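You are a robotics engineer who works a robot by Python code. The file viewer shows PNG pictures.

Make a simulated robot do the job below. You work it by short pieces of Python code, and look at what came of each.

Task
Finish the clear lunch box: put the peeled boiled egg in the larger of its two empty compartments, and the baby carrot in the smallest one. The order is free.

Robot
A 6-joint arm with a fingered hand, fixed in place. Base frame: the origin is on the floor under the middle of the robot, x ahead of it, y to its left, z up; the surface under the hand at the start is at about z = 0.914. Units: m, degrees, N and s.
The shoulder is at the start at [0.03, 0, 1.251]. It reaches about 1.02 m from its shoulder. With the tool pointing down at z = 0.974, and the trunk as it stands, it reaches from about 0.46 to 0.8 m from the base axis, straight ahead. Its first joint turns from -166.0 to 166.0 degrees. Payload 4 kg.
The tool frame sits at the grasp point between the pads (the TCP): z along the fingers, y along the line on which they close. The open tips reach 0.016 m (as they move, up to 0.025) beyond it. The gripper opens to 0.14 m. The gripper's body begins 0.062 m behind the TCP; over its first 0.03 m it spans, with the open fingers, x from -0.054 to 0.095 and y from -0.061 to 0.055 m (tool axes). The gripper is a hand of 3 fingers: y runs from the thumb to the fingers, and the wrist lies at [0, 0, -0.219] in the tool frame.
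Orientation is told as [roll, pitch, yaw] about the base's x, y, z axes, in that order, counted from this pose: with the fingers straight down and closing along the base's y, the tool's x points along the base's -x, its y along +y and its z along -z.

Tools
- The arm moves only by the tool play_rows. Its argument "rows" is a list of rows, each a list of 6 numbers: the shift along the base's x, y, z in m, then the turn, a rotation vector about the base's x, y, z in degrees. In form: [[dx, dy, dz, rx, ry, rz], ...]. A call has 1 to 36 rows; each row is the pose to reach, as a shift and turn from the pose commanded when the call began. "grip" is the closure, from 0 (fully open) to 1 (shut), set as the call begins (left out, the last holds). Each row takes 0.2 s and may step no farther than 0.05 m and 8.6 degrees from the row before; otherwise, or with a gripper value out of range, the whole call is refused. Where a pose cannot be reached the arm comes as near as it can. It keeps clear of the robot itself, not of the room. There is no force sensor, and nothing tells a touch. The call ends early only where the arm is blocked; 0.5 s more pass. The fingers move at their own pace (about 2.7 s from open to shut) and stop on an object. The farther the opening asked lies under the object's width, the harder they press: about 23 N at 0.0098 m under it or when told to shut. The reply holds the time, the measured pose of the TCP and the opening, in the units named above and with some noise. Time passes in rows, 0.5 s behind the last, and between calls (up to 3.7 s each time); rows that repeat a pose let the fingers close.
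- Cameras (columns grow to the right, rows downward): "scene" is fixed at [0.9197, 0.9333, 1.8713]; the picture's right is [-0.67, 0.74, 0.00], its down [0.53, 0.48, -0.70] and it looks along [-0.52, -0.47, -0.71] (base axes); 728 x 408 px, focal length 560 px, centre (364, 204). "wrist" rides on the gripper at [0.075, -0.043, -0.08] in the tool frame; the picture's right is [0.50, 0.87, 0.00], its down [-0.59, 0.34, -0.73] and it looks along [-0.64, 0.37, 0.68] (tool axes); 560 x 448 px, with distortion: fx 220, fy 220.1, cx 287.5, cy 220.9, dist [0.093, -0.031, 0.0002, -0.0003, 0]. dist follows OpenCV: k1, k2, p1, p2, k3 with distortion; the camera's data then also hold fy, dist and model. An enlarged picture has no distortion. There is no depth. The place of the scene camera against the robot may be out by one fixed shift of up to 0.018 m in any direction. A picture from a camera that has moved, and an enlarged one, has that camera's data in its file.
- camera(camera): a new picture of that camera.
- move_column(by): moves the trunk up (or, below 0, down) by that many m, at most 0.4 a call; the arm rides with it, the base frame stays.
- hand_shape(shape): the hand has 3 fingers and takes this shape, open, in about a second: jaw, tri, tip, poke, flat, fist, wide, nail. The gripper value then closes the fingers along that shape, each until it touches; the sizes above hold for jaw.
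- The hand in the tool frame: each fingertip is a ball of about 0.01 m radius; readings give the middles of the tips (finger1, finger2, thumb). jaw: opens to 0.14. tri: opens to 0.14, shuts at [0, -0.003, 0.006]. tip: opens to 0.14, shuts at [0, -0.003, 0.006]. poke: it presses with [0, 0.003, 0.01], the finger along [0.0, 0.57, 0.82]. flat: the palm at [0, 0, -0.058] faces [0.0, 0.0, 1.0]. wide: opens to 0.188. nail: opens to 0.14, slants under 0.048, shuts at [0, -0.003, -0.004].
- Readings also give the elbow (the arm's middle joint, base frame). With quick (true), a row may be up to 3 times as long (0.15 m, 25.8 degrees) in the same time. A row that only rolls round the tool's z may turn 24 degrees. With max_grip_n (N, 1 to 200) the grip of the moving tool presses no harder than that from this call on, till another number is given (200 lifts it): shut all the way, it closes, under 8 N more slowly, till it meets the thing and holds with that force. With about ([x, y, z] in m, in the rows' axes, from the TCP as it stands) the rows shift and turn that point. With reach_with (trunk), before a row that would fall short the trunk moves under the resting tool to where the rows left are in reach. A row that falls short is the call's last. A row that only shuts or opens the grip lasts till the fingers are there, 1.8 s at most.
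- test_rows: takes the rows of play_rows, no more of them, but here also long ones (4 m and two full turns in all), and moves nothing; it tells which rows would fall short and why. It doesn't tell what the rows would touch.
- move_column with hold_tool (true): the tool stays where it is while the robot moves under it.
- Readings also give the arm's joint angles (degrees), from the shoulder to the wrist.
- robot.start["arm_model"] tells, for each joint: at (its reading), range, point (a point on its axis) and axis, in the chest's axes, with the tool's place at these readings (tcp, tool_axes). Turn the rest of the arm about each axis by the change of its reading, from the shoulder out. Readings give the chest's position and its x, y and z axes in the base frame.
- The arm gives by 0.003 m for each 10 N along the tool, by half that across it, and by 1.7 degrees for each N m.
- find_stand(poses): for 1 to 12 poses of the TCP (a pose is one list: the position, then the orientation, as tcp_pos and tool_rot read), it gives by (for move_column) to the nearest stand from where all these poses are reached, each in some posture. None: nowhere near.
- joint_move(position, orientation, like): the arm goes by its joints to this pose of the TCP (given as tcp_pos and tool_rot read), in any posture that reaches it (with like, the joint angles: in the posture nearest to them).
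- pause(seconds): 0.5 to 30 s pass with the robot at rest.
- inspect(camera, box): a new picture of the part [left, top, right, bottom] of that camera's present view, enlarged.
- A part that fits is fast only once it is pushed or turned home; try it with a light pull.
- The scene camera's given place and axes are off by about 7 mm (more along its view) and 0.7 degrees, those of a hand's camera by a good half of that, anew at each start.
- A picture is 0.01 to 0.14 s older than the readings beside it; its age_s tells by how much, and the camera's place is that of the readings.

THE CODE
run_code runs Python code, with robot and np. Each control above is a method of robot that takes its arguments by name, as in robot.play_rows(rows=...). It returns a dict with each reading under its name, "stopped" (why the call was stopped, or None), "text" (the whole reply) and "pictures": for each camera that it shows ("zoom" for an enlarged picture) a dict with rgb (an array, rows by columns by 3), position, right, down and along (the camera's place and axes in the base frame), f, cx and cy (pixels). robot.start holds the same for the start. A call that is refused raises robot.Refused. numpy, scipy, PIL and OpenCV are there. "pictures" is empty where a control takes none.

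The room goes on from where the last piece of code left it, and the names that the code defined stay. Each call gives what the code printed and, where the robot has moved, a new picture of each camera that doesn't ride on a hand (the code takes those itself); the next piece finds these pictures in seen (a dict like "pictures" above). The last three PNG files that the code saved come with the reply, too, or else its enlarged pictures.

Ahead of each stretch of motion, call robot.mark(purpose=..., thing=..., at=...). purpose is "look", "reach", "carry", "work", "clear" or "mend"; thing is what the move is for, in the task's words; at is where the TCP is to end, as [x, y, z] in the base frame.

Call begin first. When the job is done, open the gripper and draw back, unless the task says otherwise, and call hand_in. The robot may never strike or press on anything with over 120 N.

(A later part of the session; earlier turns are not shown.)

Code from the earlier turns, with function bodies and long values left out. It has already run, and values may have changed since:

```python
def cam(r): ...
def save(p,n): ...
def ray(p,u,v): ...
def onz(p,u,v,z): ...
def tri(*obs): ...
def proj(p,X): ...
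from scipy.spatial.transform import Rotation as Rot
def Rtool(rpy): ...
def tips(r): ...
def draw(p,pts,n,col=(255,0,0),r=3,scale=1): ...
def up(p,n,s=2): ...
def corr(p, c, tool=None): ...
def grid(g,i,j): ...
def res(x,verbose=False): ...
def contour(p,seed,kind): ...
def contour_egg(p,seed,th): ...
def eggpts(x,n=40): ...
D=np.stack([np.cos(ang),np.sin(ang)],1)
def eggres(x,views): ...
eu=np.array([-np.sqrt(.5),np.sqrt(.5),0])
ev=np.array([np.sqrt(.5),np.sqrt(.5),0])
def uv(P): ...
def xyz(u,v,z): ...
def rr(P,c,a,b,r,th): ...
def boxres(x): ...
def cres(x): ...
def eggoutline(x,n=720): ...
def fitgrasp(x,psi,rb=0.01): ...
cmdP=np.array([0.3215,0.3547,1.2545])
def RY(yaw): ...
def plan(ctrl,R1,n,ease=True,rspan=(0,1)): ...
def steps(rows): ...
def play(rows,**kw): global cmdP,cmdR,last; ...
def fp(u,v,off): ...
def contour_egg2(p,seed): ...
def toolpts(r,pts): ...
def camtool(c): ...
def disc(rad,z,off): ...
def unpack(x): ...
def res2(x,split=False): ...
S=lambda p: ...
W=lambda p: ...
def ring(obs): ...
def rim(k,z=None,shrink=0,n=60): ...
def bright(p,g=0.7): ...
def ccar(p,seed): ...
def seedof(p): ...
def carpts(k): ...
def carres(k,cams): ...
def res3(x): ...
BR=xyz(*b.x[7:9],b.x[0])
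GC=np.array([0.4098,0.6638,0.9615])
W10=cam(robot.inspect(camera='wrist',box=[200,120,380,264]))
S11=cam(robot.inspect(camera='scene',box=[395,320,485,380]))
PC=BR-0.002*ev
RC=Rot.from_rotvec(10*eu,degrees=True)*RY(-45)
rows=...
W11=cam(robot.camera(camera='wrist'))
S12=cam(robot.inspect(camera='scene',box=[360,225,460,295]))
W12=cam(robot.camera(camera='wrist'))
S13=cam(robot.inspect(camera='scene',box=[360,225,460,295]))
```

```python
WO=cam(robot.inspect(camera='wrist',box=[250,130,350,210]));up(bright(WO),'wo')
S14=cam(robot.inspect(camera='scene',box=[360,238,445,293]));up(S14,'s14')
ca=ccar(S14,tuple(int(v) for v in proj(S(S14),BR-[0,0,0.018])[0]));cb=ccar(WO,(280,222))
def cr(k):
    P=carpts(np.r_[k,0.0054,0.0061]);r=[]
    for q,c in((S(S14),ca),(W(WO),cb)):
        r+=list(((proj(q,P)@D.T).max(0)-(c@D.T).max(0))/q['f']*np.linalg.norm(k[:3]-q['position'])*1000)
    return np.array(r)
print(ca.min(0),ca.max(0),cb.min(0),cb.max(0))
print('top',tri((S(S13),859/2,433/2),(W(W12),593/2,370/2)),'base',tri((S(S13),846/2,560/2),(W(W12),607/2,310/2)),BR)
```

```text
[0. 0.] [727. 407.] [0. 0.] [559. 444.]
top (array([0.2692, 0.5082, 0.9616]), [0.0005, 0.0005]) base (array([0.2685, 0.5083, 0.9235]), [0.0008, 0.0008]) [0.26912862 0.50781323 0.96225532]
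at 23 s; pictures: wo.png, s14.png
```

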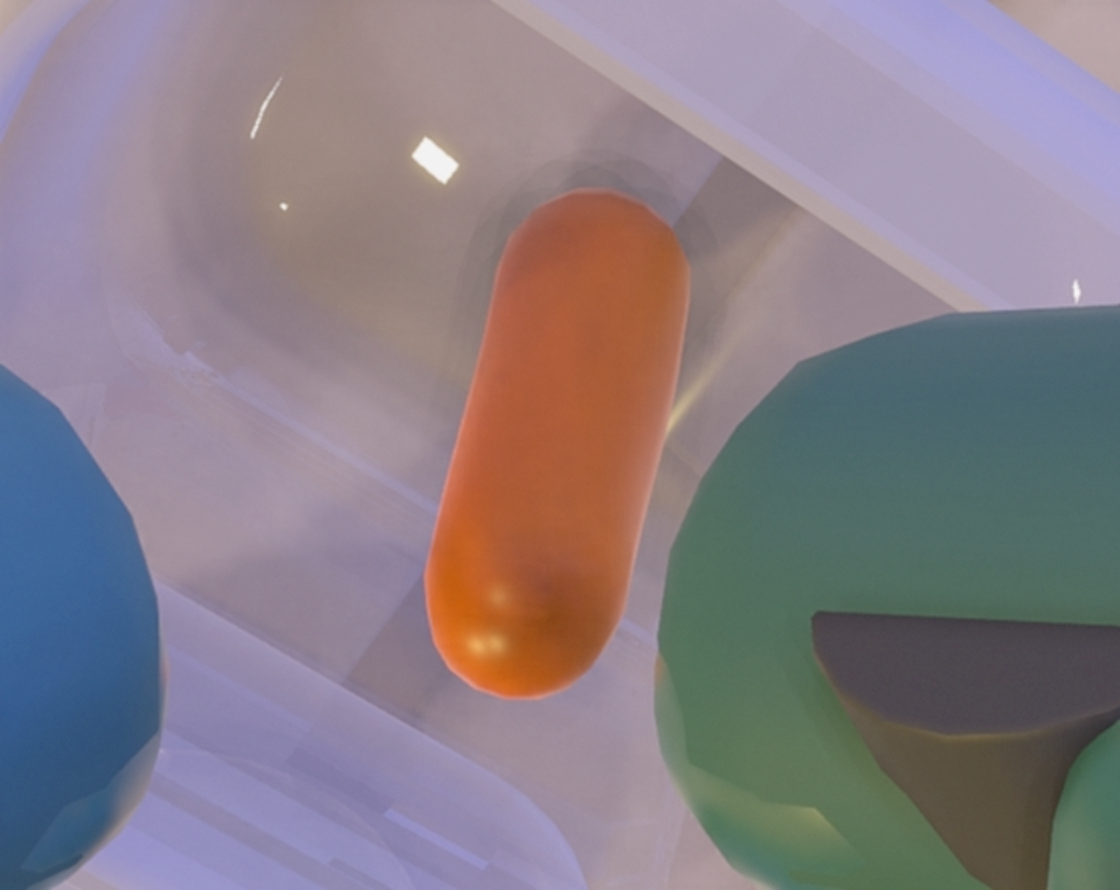

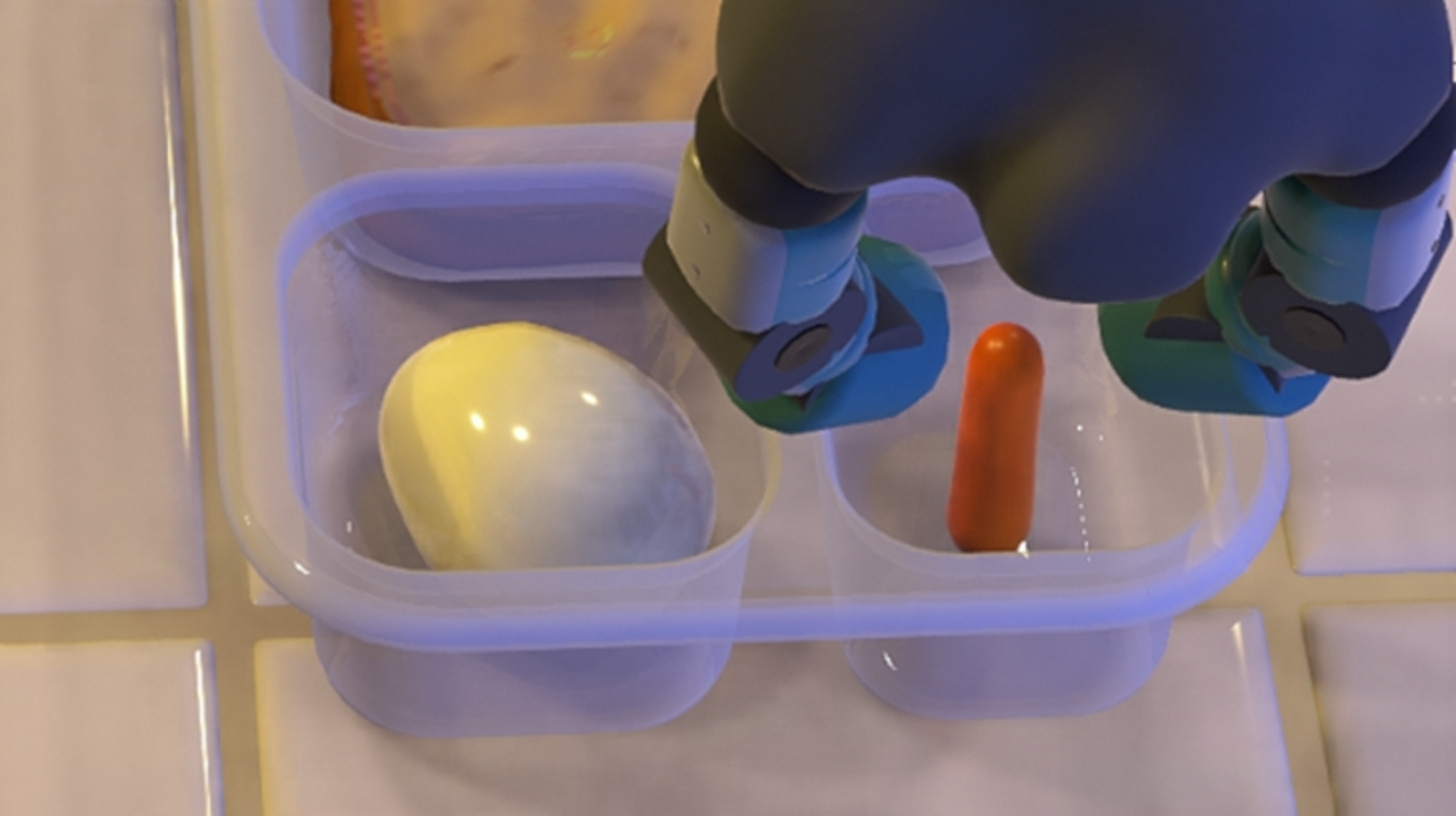

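```python
E=np.array([PC[0]-0.02,PC[1]-0.03,1.16])
rows=plan([[PC[0],PC[1],1.08],E],RY(-45),8,rspan=(0.2,1))
print(steps(rows),robot.test_rows(rows=rows)['text'])
robot.mark(purpose='clear',thing='baby carrot',at=E.round(4).tolist())
r13=play(rows,grip=0.0)
S15=cam(robot.inspect(camera='scene',box=[340,195,460,295]));up(S15,'s15')
W15=cam(robot.camera(camera='wrist'));up(W15,'w15')
W16=cam(robot.inspect(camera='wrist',box=[240,80,400,220]));up(W16,'w16')
```

```text
(np.float64(0.0337), np.float64(2.4)) would fall short: row 7, 8 (row 7: the arm would meet the robot's body; short by 0.017 m and 1.0 degrees; the last pose is in reach with the trunk moved by 0.05 m; with reach_with the robot looks for a place from which the rows are in reach)
fingertips at the last pose, as now bent (base frame): [[0.241, 0.5, 1.155], [0.271, 0.47, 1.155], [0.231, 0.46, 1.155]]
time_s: 24.7
tcp_pos: [0.2527, 0.4852, 1.1411]
tool_rot: [-2.1, 0.0, -44.9]
width: 0.1346
shape: jaw
fingertips: [[0.0668, 0.0394, 0.0058], [-0.0668, 0.0387, 0.0064], [0.0005, -0.0762, 0.006]]
joint angles: [-65.0, 29.2, 0.0, 128.2, 0.6, 91.9, 20.0]
elbow: [0.1037, 0.1643, 1.5659]
out of reach, approached as far as the arm can: row 7 (row 7: the arm would meet the robot's body; short by 0.016 m and 1.0 degrees)
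joints allow a turn about the tool's z of: [150.0, -190.0]
trunk travel left (down, up): [-0.25, 0.34]
chest position: [-0.0005, 0.0009, 1.2499]
chest axes: [[1.0, 0.0, -0.0003], [0.0, 1.0, -0.0004], [0.0003, 0.0004, 1.0]]
stopped None cmd [0.2477 0.4764 1.16  ] [  0.   0. -45.]
at 25 s; pictures: scene, s15.png, w15.png, w16.png
```

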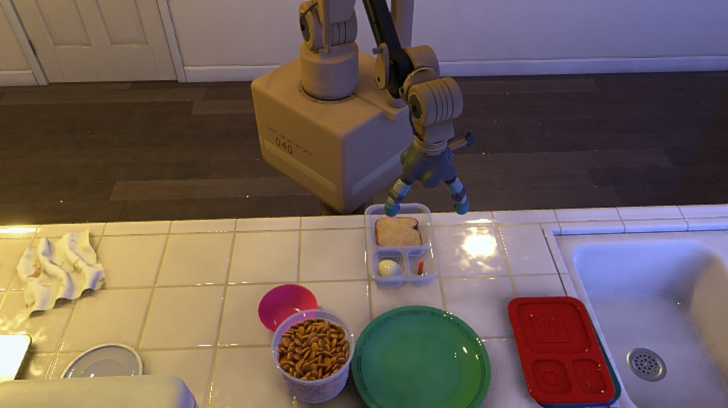

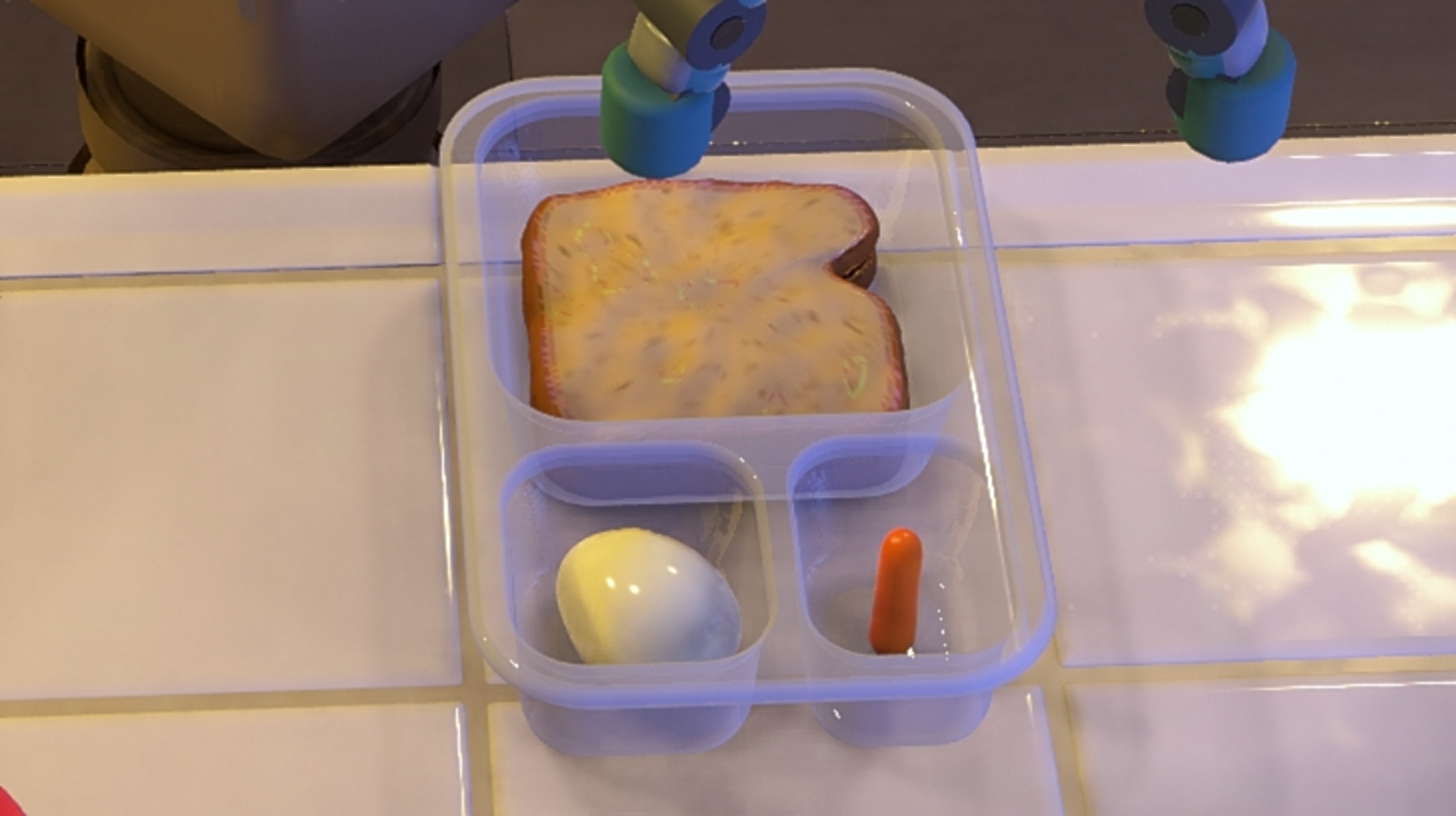

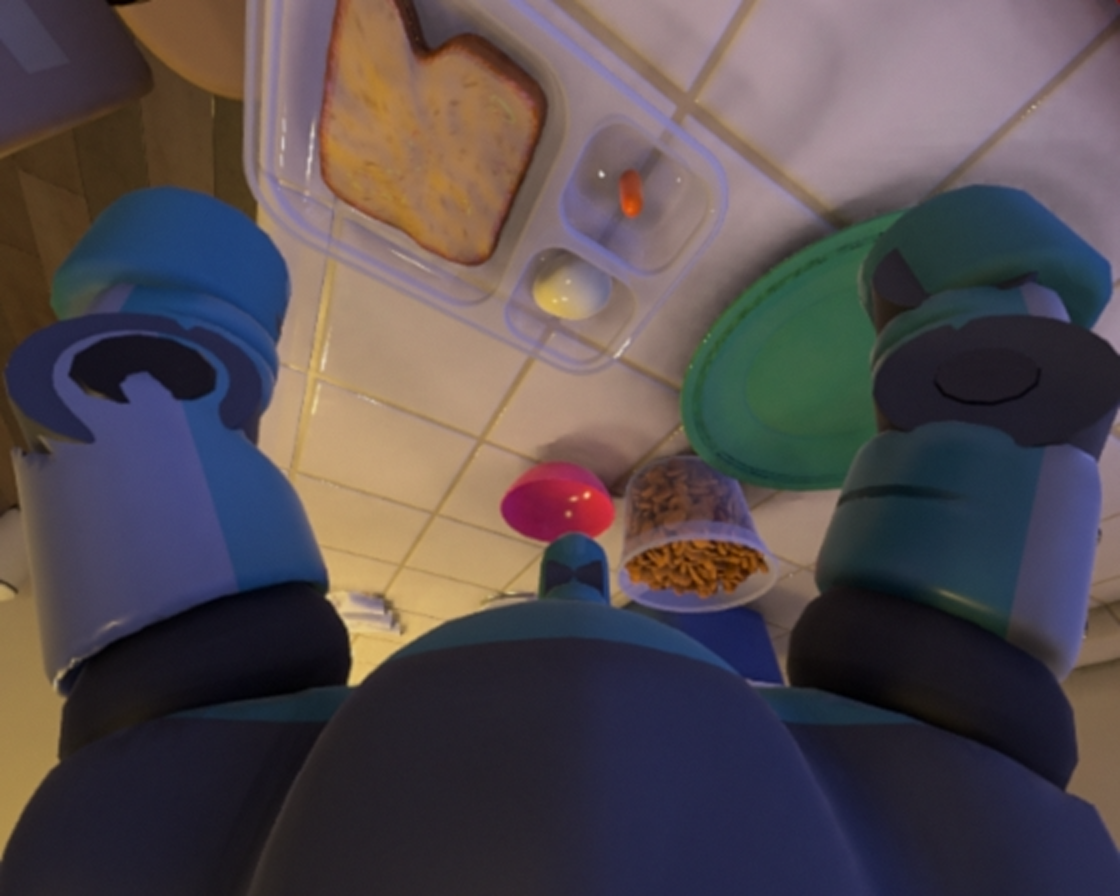

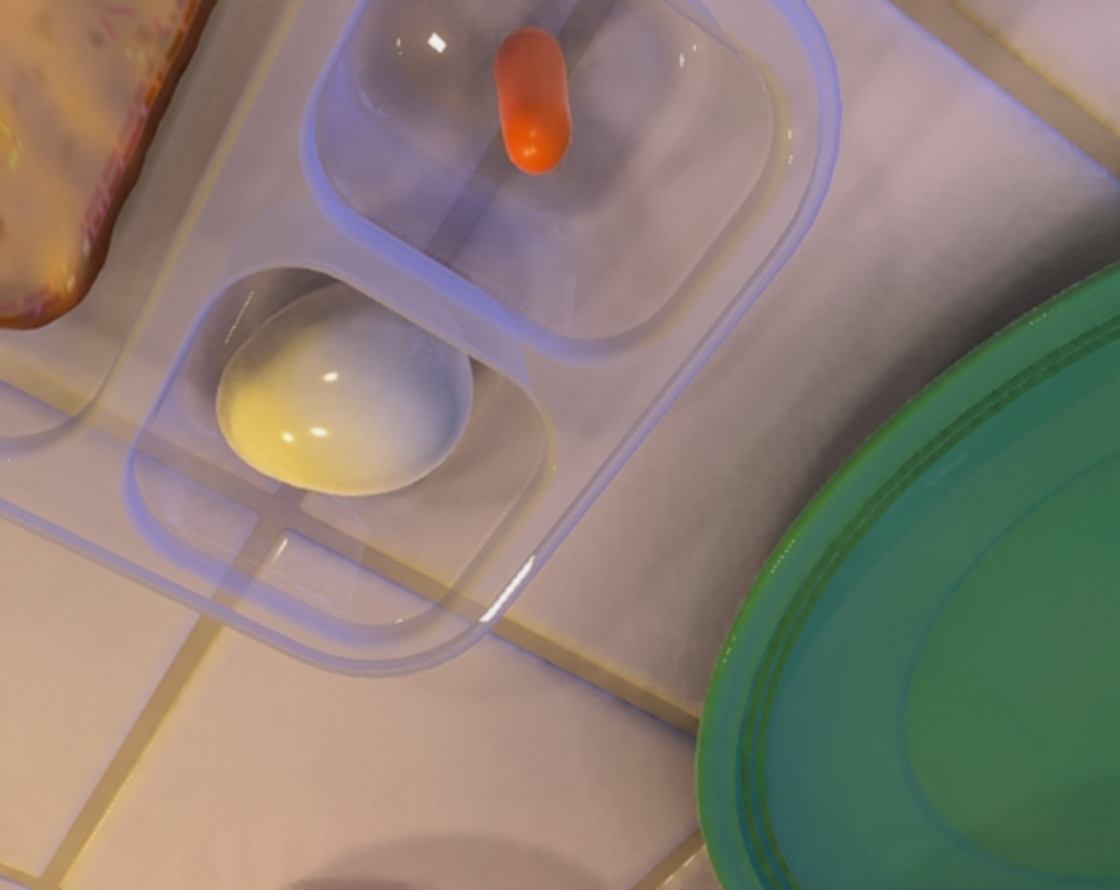

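Request:
hand_in()

```text
Handed in.
```

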